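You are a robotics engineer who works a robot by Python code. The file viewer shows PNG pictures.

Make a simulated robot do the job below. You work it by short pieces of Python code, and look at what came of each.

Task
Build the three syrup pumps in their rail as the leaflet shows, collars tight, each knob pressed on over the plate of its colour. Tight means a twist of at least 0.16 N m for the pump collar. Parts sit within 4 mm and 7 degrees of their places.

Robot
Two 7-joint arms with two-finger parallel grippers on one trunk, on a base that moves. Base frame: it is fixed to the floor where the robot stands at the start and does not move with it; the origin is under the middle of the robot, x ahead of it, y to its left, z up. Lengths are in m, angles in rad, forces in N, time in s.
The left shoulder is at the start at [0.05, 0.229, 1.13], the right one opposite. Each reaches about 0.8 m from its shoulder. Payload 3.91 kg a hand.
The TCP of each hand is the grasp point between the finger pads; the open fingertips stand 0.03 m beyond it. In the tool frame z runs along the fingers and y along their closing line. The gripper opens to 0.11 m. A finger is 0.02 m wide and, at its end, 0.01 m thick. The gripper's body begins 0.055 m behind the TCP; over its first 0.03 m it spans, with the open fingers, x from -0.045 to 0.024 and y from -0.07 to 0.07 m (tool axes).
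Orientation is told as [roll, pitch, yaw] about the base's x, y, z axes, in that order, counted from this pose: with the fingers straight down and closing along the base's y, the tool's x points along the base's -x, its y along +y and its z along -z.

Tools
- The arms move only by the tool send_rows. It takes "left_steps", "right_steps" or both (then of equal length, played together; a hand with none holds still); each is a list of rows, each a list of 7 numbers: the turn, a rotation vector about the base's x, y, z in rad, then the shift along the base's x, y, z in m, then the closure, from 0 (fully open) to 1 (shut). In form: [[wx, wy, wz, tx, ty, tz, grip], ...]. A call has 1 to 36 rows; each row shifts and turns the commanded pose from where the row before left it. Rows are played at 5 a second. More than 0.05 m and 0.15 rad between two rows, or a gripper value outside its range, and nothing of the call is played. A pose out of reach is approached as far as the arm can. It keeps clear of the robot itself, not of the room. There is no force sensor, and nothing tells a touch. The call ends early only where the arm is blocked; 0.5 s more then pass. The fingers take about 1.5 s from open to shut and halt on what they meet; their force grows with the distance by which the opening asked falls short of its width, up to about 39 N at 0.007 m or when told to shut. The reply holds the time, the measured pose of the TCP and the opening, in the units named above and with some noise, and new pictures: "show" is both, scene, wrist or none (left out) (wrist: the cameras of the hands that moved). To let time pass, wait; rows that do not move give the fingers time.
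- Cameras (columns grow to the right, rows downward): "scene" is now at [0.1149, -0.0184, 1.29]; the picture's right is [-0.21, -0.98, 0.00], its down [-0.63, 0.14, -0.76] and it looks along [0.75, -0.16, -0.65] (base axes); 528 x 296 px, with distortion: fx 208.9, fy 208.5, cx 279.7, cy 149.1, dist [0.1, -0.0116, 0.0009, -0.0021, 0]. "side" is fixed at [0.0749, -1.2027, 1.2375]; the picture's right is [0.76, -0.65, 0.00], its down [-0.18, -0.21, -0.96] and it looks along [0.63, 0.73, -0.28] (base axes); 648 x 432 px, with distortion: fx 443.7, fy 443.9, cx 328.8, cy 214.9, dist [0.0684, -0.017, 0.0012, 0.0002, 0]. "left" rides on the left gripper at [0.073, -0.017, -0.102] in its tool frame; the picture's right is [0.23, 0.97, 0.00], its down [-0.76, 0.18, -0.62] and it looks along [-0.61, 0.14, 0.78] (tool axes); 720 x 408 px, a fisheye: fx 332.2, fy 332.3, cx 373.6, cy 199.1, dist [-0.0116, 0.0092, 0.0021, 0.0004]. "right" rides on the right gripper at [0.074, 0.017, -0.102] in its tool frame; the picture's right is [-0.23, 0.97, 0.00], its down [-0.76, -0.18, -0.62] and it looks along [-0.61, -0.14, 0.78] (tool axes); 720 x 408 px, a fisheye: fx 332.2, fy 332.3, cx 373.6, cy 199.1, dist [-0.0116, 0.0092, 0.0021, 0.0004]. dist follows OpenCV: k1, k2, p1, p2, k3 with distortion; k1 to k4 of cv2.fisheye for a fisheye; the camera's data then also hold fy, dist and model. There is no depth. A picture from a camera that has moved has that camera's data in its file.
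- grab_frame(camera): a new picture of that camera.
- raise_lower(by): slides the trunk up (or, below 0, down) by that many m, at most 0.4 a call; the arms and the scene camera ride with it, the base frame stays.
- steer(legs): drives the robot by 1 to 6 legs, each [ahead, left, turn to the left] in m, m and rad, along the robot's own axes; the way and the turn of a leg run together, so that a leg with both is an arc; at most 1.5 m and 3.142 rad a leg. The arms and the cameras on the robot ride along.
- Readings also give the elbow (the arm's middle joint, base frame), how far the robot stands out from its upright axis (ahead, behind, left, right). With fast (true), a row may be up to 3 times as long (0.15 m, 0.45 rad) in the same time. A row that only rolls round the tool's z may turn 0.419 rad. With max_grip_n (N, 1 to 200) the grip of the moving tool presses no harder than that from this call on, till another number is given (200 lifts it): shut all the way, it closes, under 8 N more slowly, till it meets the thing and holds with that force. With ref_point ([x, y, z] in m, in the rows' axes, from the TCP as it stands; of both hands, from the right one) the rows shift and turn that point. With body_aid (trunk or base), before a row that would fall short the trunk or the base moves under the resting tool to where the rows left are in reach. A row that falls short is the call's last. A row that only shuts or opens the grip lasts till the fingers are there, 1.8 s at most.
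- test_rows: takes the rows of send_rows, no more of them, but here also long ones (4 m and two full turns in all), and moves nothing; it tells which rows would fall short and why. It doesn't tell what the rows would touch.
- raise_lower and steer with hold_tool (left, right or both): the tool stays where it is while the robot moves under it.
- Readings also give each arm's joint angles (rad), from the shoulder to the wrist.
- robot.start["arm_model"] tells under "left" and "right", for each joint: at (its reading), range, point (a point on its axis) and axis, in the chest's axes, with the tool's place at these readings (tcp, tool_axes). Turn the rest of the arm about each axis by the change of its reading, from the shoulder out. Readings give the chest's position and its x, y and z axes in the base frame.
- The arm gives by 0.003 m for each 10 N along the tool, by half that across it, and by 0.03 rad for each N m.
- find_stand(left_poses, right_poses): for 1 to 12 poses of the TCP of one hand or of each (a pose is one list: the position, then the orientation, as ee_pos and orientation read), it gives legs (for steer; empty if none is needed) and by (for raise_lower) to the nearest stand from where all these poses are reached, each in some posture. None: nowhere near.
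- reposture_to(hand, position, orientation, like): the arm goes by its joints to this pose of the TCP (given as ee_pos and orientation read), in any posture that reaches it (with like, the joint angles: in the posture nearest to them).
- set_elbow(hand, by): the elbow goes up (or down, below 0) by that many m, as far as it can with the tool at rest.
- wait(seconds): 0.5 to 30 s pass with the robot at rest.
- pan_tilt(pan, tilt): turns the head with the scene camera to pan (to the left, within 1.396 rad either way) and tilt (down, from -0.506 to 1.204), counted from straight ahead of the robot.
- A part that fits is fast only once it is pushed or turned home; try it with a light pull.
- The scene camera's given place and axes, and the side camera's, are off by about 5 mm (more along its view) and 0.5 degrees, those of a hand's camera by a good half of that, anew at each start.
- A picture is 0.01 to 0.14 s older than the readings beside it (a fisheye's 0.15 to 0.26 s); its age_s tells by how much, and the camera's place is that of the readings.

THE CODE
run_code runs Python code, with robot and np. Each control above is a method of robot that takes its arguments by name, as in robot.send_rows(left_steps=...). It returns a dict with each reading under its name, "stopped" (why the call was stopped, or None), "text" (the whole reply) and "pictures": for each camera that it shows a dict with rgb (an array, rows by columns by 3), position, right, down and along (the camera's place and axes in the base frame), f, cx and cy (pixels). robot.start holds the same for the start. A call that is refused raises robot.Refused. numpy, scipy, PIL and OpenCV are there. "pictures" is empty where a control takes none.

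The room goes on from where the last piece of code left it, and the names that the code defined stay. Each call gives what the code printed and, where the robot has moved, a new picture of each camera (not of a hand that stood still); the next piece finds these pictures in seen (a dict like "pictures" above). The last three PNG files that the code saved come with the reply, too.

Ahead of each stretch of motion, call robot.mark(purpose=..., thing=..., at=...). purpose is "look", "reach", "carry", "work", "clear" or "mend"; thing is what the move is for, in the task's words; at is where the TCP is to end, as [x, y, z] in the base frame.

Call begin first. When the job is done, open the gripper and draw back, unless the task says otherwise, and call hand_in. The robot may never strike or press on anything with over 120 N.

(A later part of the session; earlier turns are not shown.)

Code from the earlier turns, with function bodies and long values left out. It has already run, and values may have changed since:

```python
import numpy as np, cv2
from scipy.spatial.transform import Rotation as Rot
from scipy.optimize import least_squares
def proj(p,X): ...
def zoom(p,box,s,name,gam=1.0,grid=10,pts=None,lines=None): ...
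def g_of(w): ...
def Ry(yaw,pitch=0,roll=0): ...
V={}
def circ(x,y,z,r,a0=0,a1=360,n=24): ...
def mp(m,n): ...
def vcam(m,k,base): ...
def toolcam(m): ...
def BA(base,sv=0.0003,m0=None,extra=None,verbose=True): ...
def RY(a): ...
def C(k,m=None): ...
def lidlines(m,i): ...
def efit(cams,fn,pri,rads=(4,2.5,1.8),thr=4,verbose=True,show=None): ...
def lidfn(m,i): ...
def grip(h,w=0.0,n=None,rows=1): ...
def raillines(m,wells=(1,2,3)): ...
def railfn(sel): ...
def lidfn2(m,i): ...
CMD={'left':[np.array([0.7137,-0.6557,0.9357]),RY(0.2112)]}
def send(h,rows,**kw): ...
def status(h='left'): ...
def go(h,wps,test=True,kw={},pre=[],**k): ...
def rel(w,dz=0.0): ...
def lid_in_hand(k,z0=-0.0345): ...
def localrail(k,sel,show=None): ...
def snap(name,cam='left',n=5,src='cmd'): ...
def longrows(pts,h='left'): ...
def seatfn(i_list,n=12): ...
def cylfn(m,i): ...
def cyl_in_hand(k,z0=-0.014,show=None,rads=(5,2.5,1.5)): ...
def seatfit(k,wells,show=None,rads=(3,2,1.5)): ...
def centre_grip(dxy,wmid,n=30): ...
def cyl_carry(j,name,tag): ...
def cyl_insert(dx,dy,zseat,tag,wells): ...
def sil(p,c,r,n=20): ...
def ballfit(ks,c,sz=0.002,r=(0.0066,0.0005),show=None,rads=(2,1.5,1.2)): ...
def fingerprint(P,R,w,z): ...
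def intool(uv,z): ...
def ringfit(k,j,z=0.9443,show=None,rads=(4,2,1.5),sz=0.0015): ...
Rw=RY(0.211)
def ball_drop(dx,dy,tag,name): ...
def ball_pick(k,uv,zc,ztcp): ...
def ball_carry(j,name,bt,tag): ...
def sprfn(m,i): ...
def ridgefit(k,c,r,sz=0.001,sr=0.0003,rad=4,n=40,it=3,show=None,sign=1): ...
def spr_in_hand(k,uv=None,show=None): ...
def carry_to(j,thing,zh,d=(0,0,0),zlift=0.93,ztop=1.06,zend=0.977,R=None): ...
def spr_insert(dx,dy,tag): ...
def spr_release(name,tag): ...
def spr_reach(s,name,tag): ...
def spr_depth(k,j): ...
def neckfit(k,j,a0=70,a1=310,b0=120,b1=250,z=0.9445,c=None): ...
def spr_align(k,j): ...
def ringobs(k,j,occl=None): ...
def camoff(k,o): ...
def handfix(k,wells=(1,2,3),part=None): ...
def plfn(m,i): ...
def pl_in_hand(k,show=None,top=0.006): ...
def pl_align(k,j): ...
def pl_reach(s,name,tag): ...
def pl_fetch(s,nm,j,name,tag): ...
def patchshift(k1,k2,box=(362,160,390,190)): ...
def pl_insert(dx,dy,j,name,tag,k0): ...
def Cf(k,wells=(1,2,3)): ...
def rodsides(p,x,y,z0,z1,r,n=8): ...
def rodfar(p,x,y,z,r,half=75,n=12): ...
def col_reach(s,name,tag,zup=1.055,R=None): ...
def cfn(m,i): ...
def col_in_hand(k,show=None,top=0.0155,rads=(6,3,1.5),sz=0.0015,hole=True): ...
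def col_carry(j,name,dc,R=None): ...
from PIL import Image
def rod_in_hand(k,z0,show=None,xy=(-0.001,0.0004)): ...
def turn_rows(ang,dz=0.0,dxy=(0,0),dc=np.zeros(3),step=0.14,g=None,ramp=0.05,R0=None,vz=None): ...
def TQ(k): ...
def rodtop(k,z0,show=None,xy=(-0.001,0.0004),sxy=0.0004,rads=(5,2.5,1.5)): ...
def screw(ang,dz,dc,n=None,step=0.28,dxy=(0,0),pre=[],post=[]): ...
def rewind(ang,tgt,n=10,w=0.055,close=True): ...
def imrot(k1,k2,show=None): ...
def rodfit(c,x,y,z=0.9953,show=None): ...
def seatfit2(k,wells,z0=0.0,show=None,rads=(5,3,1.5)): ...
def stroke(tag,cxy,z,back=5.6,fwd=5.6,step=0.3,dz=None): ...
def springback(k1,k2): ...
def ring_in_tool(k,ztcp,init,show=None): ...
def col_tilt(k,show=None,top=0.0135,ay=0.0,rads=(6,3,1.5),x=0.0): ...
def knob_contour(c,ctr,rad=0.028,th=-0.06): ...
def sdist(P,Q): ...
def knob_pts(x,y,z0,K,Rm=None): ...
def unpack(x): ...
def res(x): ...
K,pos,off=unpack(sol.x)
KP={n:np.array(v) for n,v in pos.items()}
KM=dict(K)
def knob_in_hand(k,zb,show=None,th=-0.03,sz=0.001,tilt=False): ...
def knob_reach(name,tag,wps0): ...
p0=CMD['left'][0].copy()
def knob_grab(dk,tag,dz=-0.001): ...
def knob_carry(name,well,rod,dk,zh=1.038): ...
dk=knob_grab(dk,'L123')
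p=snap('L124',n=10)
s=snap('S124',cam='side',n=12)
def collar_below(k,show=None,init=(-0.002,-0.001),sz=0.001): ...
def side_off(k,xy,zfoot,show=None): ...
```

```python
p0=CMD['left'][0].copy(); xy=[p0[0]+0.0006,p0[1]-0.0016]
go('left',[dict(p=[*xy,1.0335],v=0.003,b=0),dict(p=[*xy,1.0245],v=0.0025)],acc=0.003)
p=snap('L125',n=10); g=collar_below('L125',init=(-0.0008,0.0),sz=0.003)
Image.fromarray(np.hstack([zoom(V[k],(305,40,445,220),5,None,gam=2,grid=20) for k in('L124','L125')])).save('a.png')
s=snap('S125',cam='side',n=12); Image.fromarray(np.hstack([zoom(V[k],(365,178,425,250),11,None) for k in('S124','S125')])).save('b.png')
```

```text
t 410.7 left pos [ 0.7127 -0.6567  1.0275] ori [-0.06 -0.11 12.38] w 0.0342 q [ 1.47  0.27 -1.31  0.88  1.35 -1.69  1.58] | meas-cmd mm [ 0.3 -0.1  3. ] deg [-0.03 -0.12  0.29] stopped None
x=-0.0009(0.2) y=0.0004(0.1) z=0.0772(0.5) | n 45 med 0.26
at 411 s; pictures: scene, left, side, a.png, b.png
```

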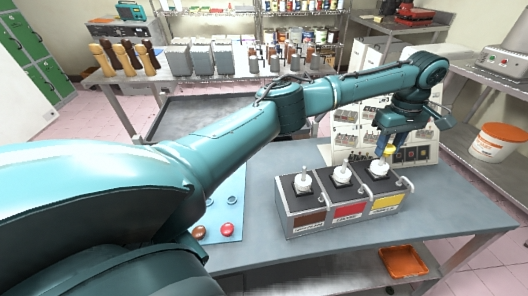

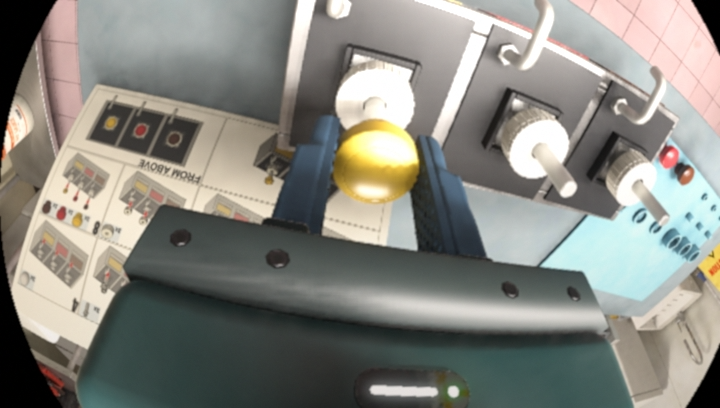

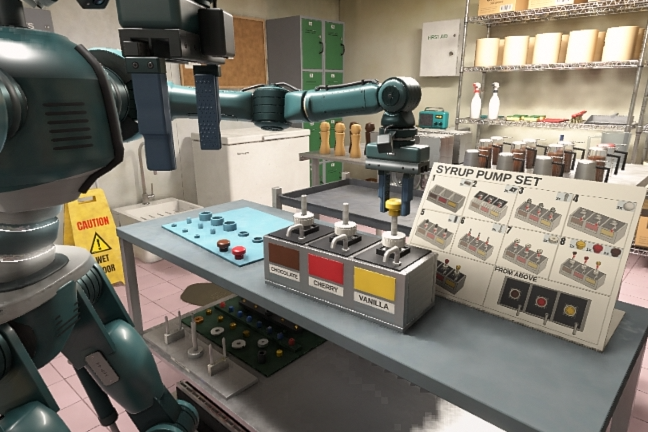

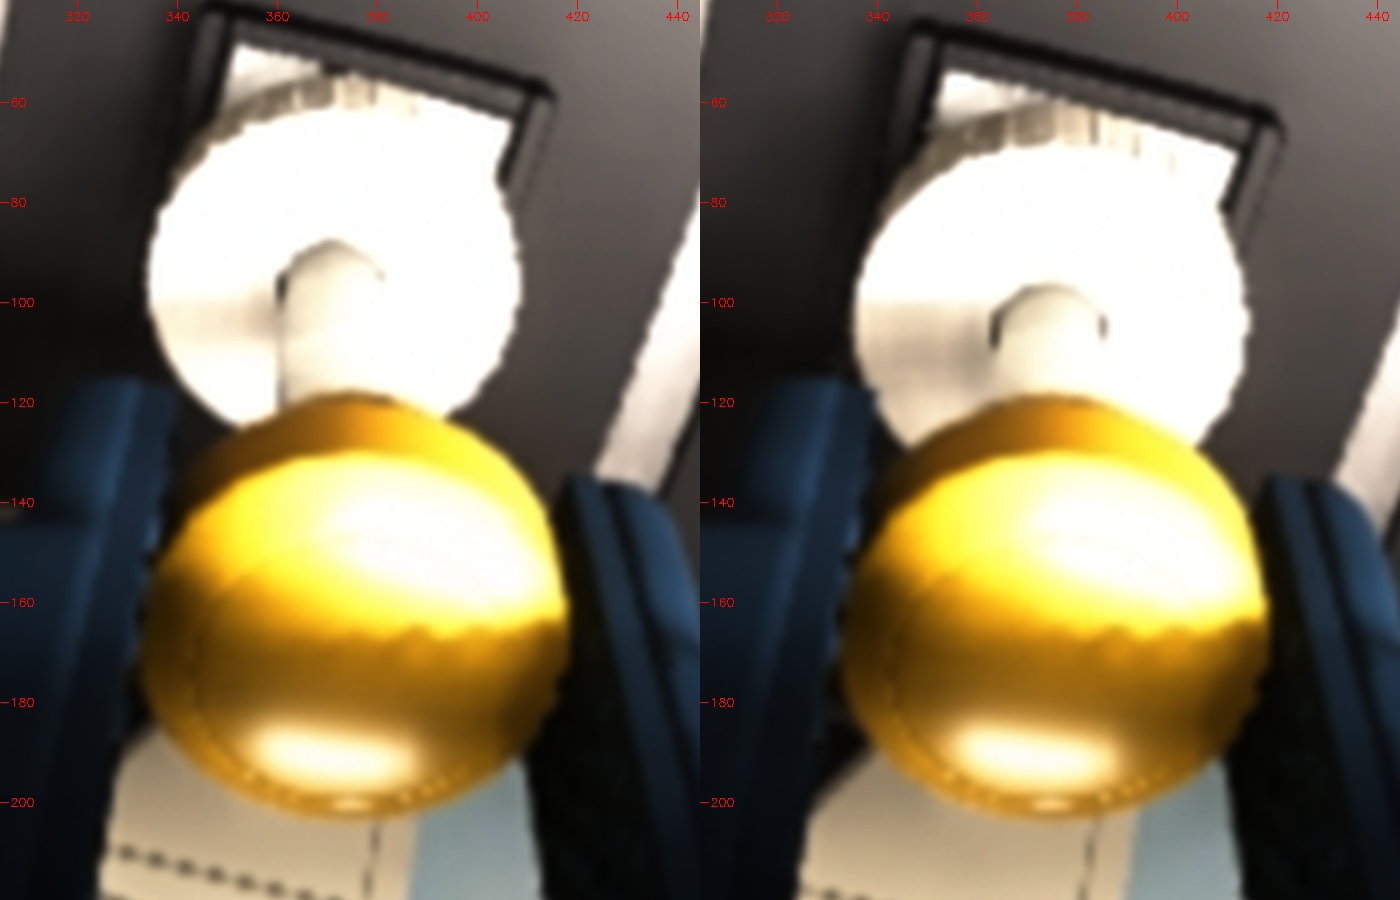

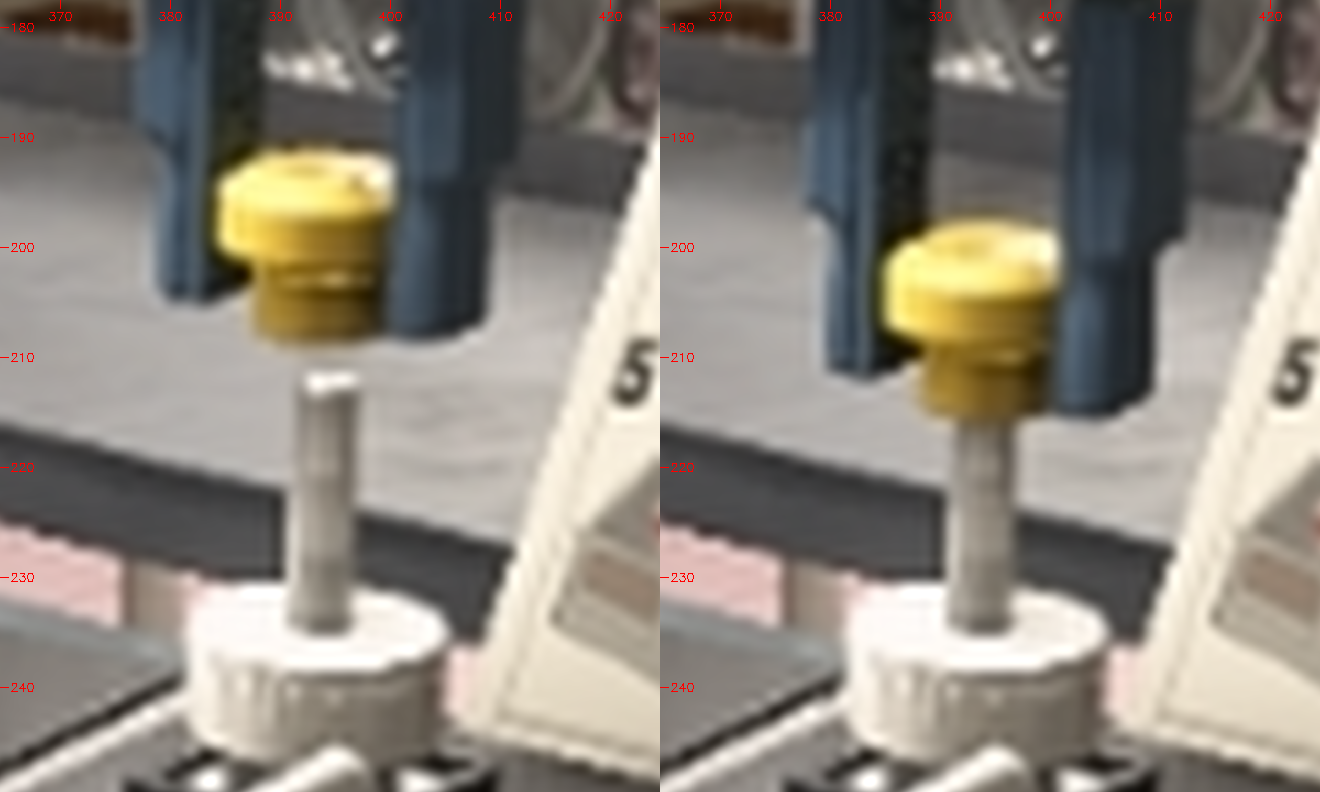

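```python
robot.mark(purpose='work',thing='yellow knob: press it onto the vanilla rod',at=[*xy,1.015])
go('left',[dict(p=[*xy,1.0135],v=0.0025)],acc=0.003)
p=snap('L126',n=10); g=collar_below('L126',init=(-0.0008,0.0),sz=0.003)
Image.fromarray(np.hstack([zoom(V[k],(305,40,445,220),5,None,gam=2,grid=20) for k in('L125','L126')])).save('a.png')
s=snap('S126',cam='side',n=12); Image.fromarray(np.hstack([zoom(V[k],(365,178,425,250),11,None) for k in('S125','S126')])).save('b.png')
```

```text
t 411.9 left pos [ 0.714  -0.6559  1.0202] ori [-0.17 -0.29 12.43] w 0.0342 q [ 1.46  0.27 -1.31  0.88  1.34 -1.68  1.58] | meas-cmd mm [1.6 0.7 6.7] deg [-0.11 -0.32  0.34] stopped None
x=-0.0006(0.2) y=0.0004(0.1) z=0.0680(0.6) | n 37 med 0.23
at 412 s; pictures: scene, left, side, a.png, b.png
```

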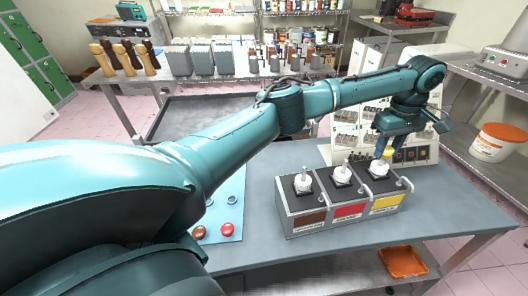

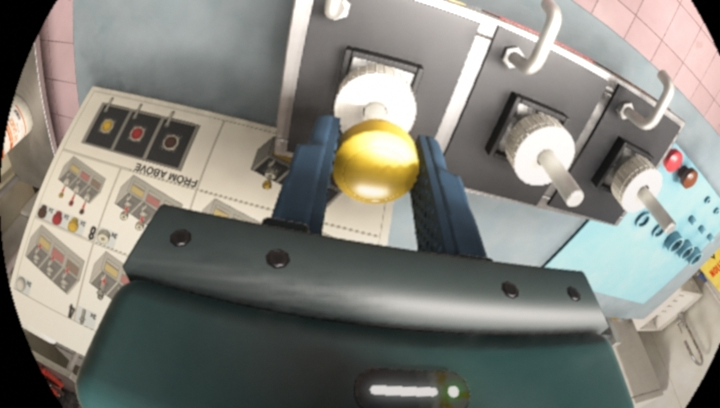

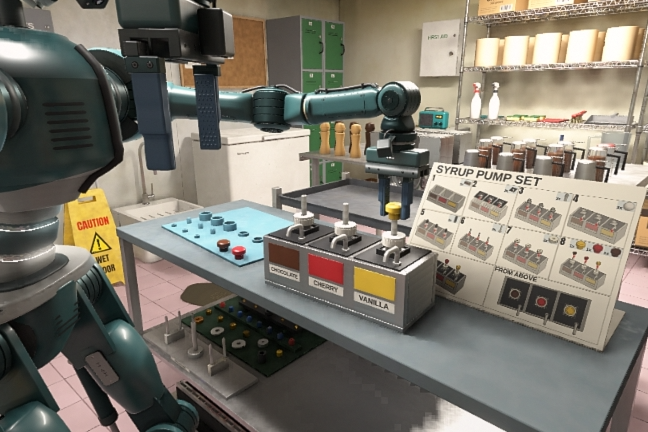

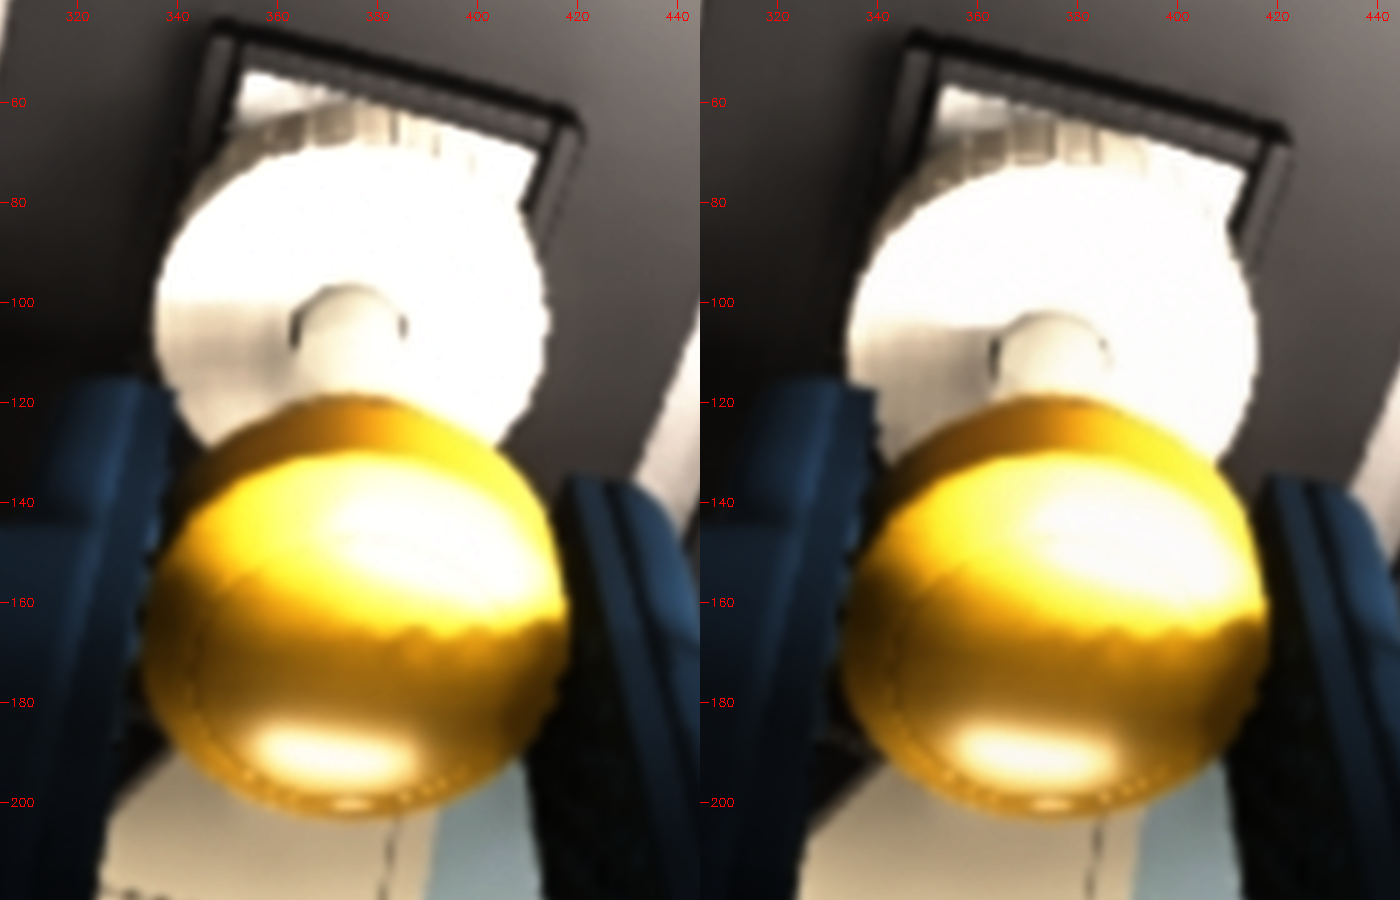

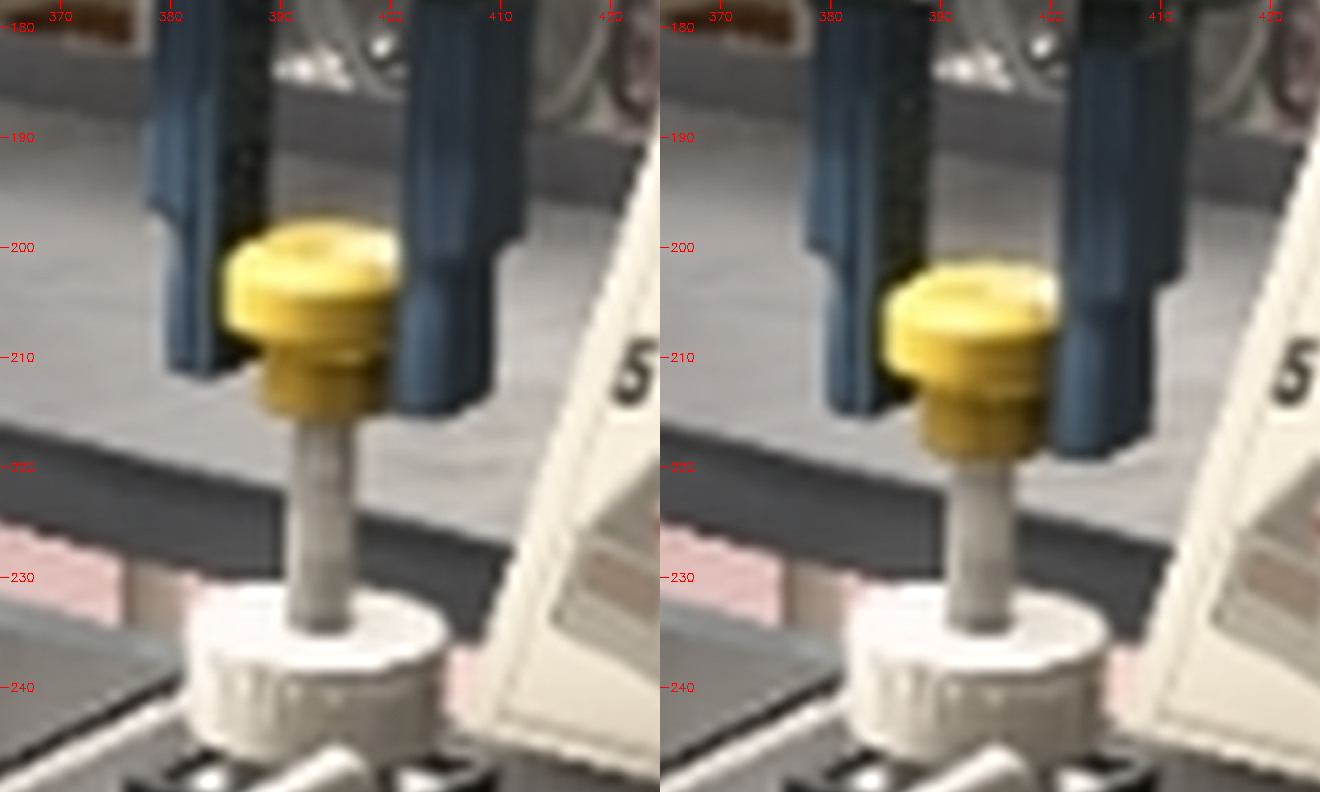

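```python
go('left',[dict(p=[*xy,1.0055],v=0.002)],acc=0.003)
p=snap('L127',n=10); g=collar_below('L127',init=(-0.0008,0.0),sz=0.006)
Image.fromarray(np.hstack([zoom(V[k],(305,40,445,220),5,None,gam=2,grid=20) for k in('L126','L127')])).save('a.png')
s=snap('S127',cam='side',n=12); Image.fromarray(np.hstack([zoom(V[k],(365,178,425,250),11,None) for k in('S126','S127')])).save('b.png')
```

```text
t 413.1 left pos [ 0.7139 -0.6556  1.0202] ori [-0.46 -0.4  12.38] w 0.0342 q [ 1.46  0.27 -1.31  0.87  1.33 -1.67  1.58] | meas-cmd mm [ 1.5  1.  14.7] deg [-0.36 -0.49  0.28] stopped None
x=-0.0002(0.2) y=0.0002(0.1) z=0.0679(0.6) | n 37 med 0.24
at 413 s; pictures: scene, side, a.png, b.png
```

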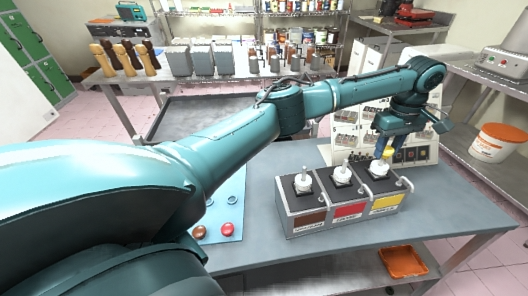

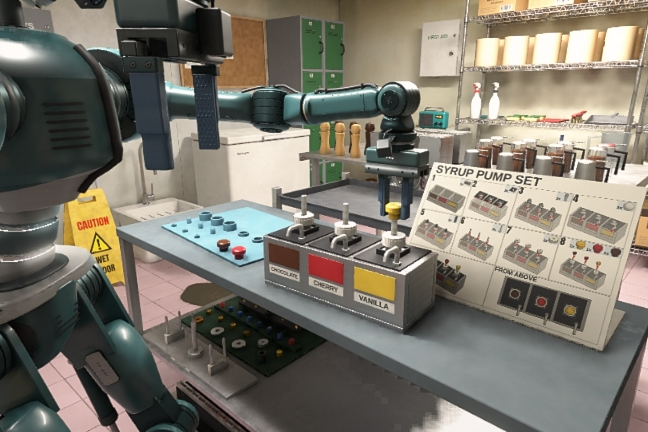

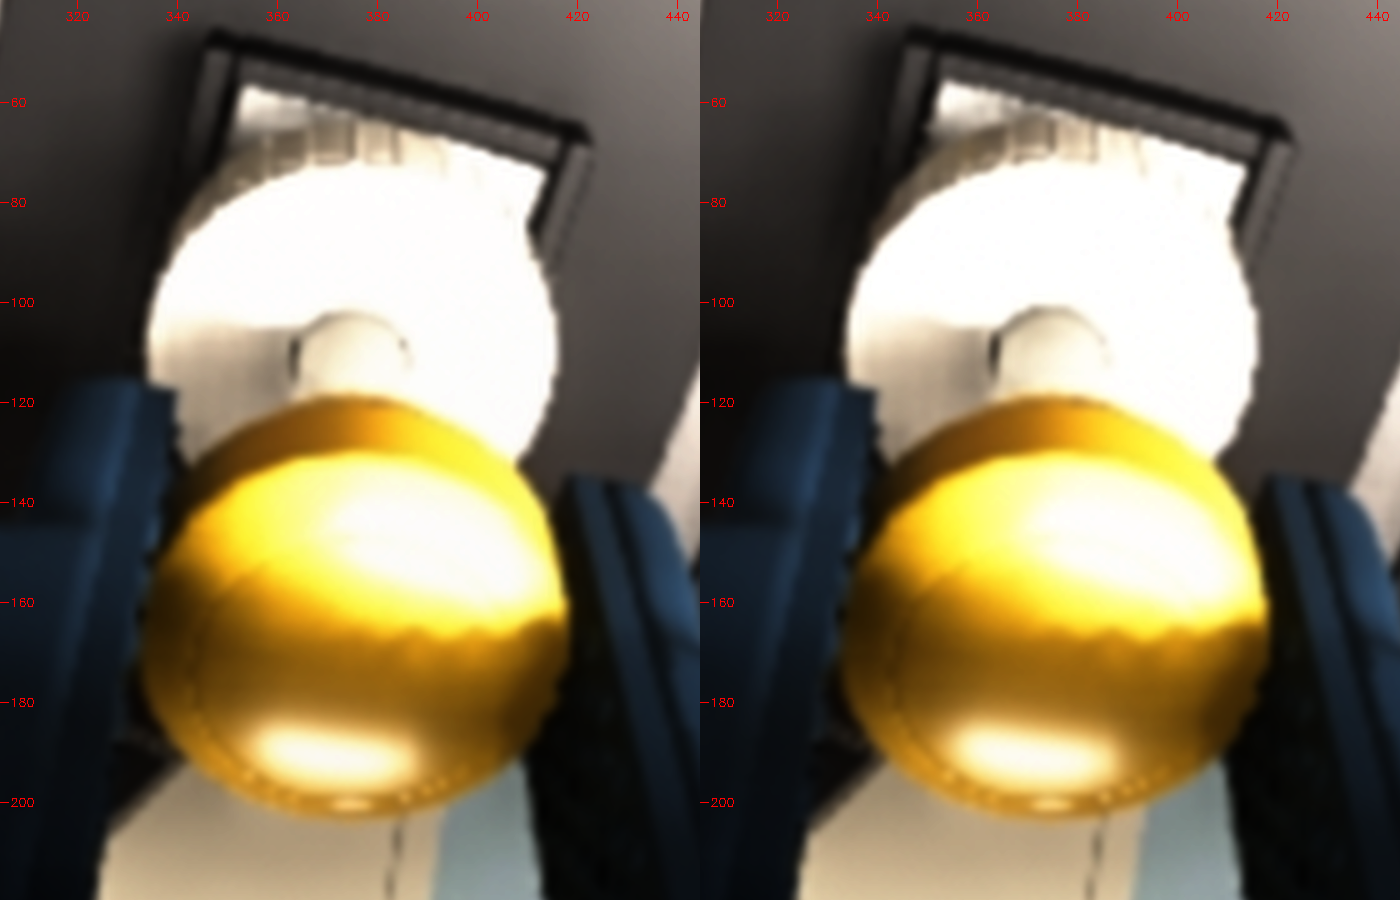

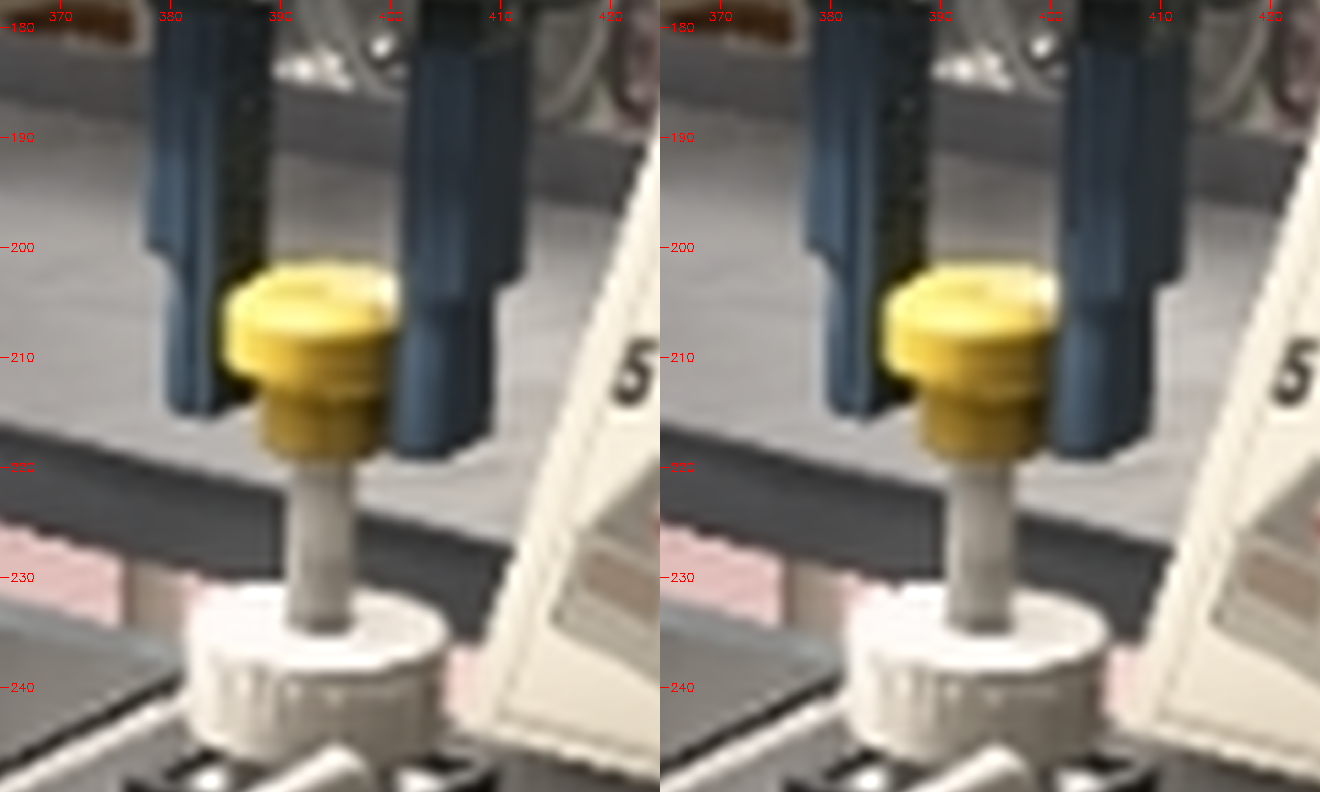

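```python
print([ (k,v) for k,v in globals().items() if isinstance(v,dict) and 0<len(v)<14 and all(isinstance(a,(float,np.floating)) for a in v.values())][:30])
tiles=[]
for k in ['L60','L61','L62','L63','L64','L65','L66','L67']:
    print(k,np.round(V[k]['tcp'],3),V[k]['w']); tiles.append(cv2.resize(V[k]['rgb'][:300,150:650],(350,210)))
Image.fromarray(np.vstack([np.hstack(tiles[:4]),np.hstack(tiles[4:])])).save('a.png')
print([k for k in V if V[k].get('cam')=='side'])
zoom(V['L103'],(20,0,240,150),6,'b.png',gam=1.8,grid=20)
```

```text
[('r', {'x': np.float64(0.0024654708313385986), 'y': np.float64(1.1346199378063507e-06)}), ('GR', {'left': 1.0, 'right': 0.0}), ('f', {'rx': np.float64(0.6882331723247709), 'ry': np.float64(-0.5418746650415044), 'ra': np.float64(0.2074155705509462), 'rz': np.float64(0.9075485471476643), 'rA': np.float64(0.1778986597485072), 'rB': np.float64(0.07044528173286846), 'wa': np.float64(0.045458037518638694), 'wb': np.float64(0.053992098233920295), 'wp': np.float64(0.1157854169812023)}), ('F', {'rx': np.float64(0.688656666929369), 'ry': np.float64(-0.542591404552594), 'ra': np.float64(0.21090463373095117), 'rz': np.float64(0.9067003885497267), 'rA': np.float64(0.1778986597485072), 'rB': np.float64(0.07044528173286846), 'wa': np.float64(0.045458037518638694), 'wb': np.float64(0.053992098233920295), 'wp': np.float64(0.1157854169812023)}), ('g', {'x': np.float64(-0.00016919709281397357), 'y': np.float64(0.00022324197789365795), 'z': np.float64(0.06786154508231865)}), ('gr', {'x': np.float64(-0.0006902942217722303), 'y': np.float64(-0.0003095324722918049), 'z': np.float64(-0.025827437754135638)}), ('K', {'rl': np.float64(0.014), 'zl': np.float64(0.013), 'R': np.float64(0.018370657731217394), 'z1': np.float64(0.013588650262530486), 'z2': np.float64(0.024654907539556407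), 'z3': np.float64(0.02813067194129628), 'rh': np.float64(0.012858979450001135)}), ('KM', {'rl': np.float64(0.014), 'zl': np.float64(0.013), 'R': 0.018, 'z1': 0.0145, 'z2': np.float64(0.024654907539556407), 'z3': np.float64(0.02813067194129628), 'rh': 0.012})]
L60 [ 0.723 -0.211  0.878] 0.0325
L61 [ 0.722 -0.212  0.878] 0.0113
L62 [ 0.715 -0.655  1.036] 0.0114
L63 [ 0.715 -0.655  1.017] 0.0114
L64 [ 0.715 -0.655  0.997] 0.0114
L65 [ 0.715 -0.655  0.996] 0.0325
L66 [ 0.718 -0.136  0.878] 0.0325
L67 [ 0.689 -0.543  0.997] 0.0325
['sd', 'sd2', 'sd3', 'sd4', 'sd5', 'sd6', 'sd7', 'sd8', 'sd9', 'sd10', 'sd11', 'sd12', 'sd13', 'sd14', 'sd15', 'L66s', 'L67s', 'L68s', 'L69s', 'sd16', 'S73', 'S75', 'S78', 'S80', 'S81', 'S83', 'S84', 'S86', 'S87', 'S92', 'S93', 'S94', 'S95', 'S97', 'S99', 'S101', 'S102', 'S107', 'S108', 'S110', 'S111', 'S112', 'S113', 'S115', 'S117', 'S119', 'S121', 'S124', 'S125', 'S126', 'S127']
at 413 s; pictures: a.png, b.png
```

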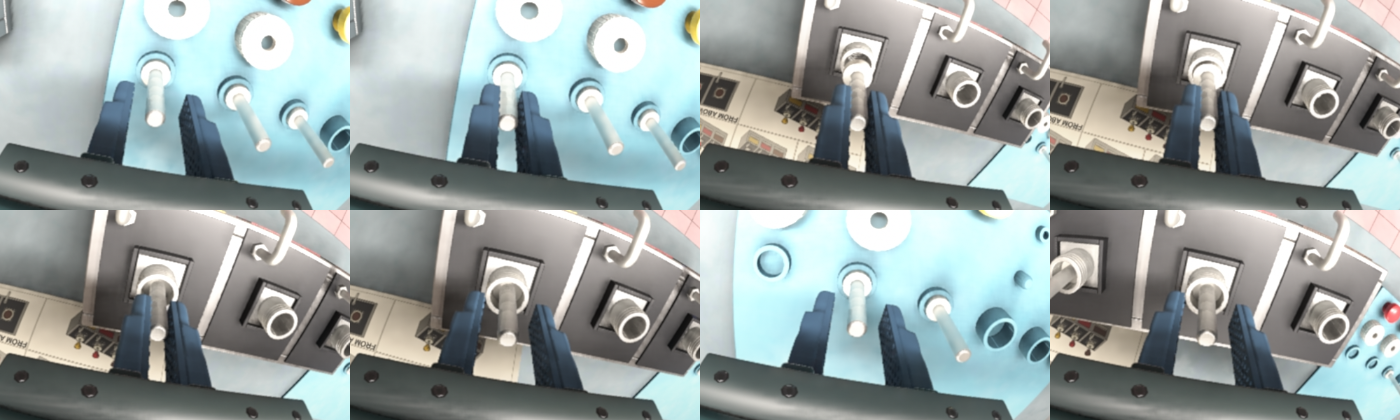

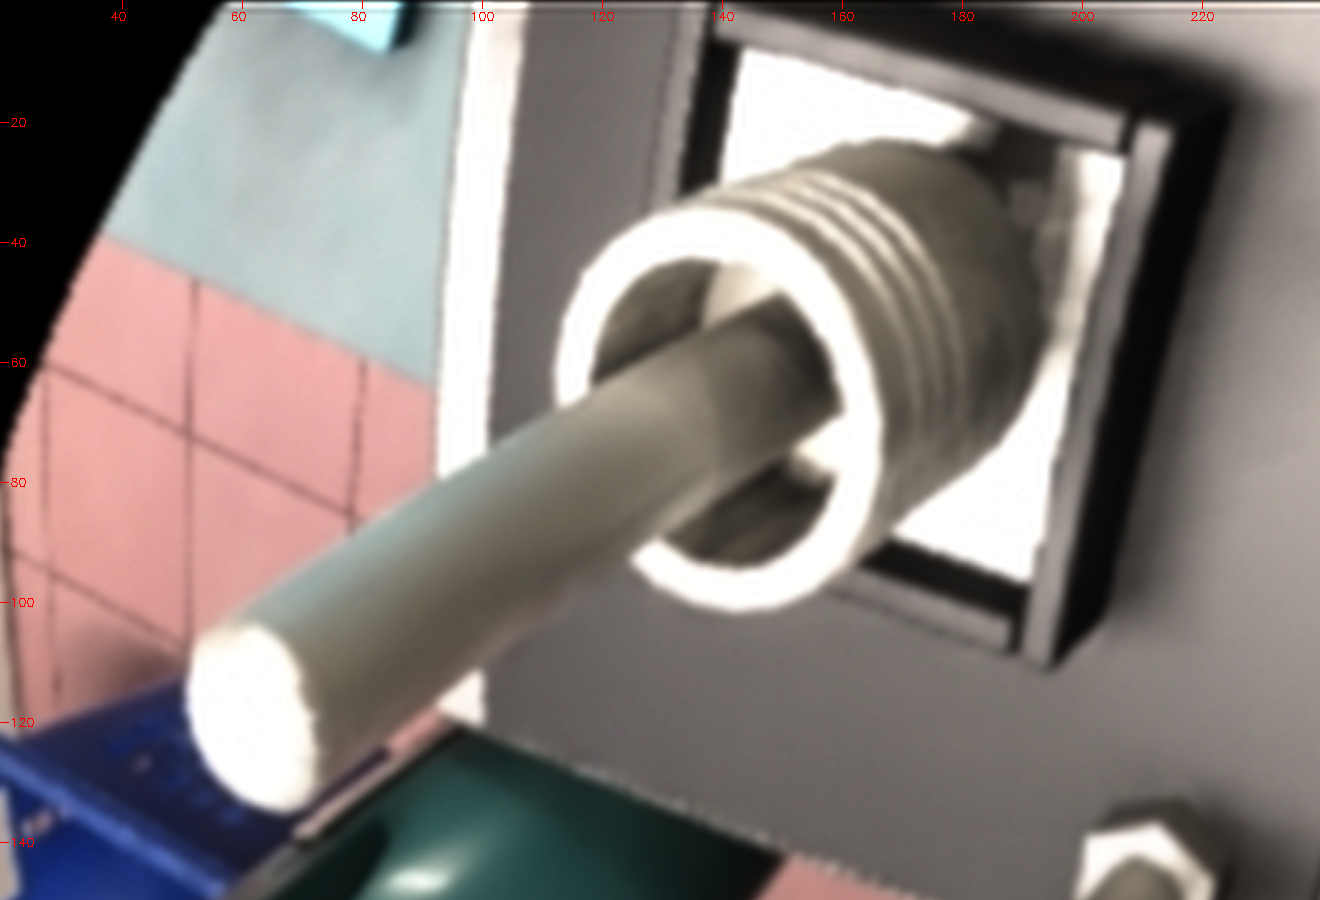

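```python
robot.mark(purpose='work',thing='yellow knob: light pull to try that it is fast',at=[*xy,1.036])
go('left',[dict(p=[*xy,1.0235],v=0.005)],acc=0.004)
p=snap('L128',n=10); g=collar_below('L128',init=(-0.0008,0.0),sz=0.006)
Image.fromarray(np.hstack([zoom(V[k],(305,40,445,220),5,None,gam=2,grid=20) for k in('L126','L128')])).save('a.png')
s=snap('S128',cam='side',n=12); Image.fromarray(np.hstack([zoom(V[k],(365,178,425,260),10,None) for k in('S127','S128')])).save('b.png')
```

```text
t 414.3 left pos [ 0.7123 -0.6564  1.027 ] ori [-0.11  0.   12.43] w 0.0342 q [ 1.47  0.27 -1.3   0.88  1.34 -1.69  1.58] | meas-cmd mm [-0.1  0.2  3.5] deg [-0.11 -0.02  0.34] stopped None
x=-0.0009(0.2) y=0.0000(0.1) z=0.0727(0.5) | n 39 med 0.23
at 414 s; pictures: scene, left, side, a.png, b.png
```

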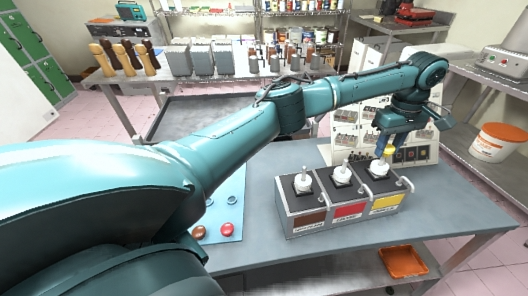

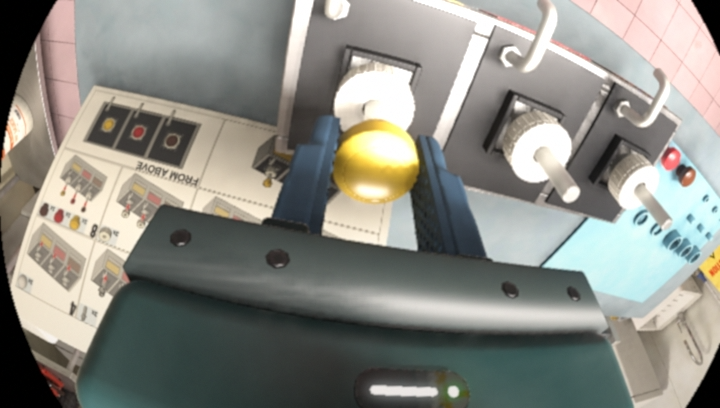

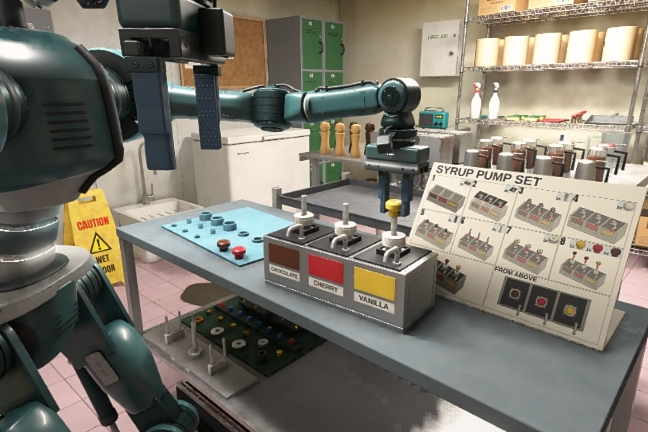

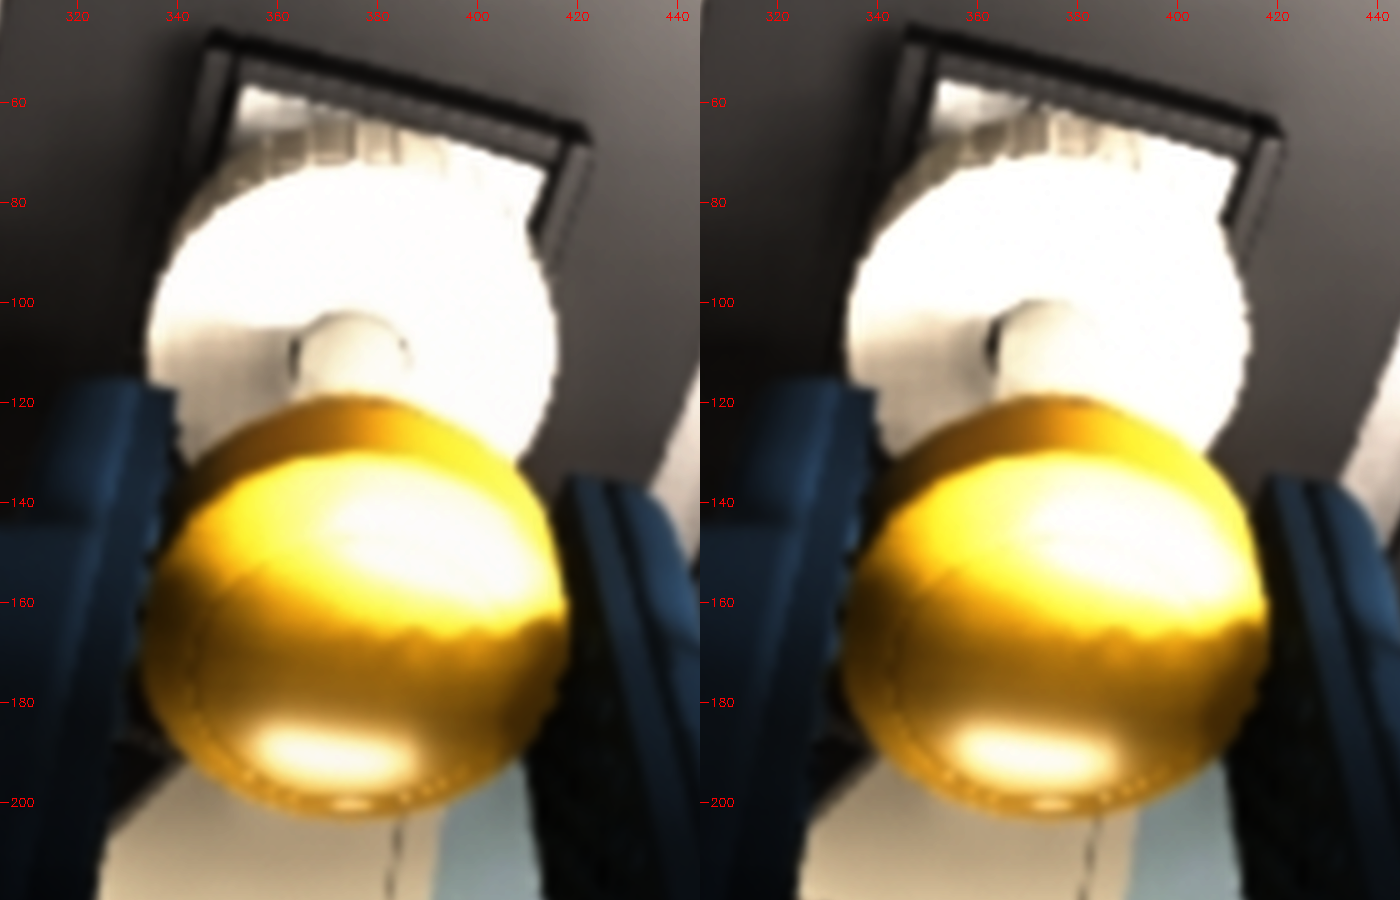

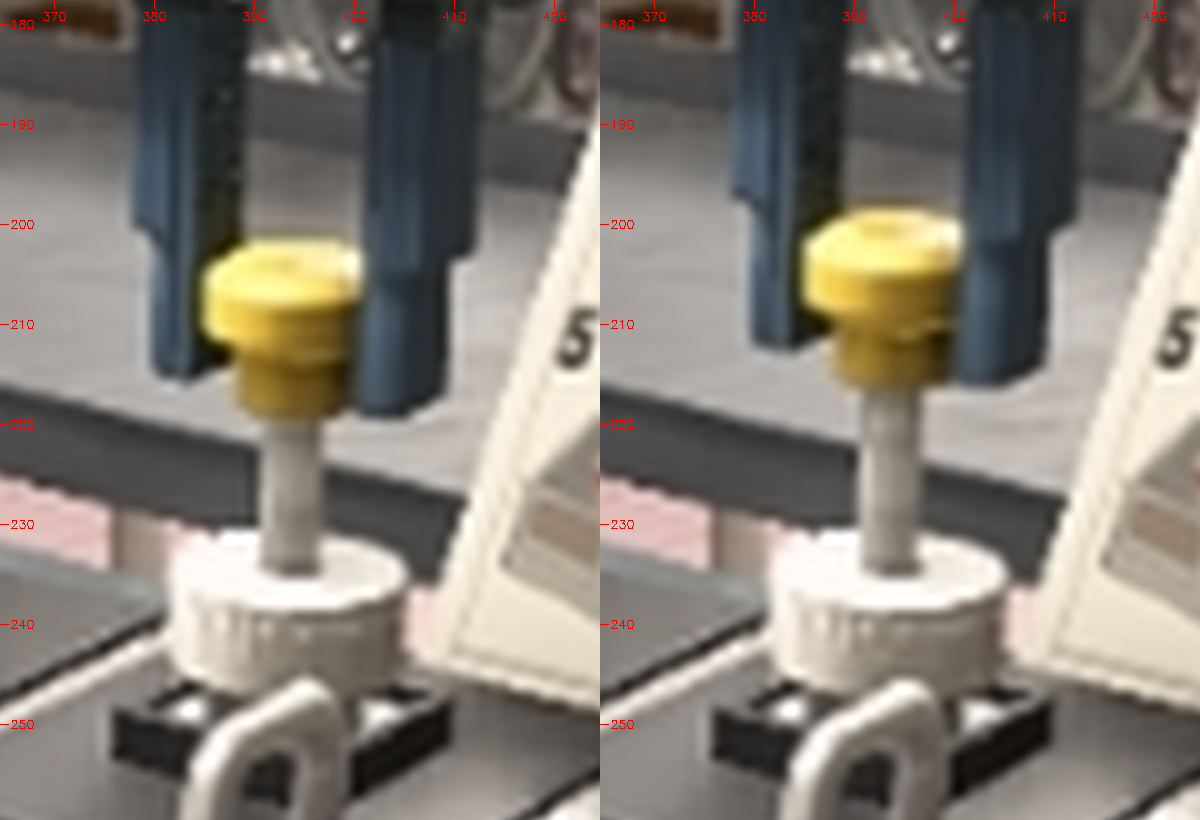

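```python
go('left',[dict(p=[*xy,1.0338],v=0.004)],acc=0.004)
p=snap('L129',n=10); g=collar_below('L129',init=(-0.0008,0.0),sz=0.006)
Image.fromarray(np.hstack([zoom(V[k],(305,40,445,220),5,None,gam=2,grid=20) for k in('L124','L129')])).save('a.png')
s=snap('S129',cam='side',n=12); Image.fromarray(np.hstack([zoom(V[k],(365,178,425,260),8,None) for k in('S124','S128','S129')])).save('b.png')
```

```text
t 415.3 left pos [ 0.7121 -0.6564  1.0361] ori [-0.11  0.06 12.43] w 0.0342 q [ 1.48  0.27 -1.29  0.88  1.34 -1.71  1.58] | meas-cmd mm [-0.3  0.2  2.3] deg [-0.12  0.03  0.34] stopped None
x=-0.0006(0.2) y=0.0000(0.1) z=0.0825(0.5) | n 45 med 0.18
at 415 s; pictures: scene, left, side, a.png, b.png
```

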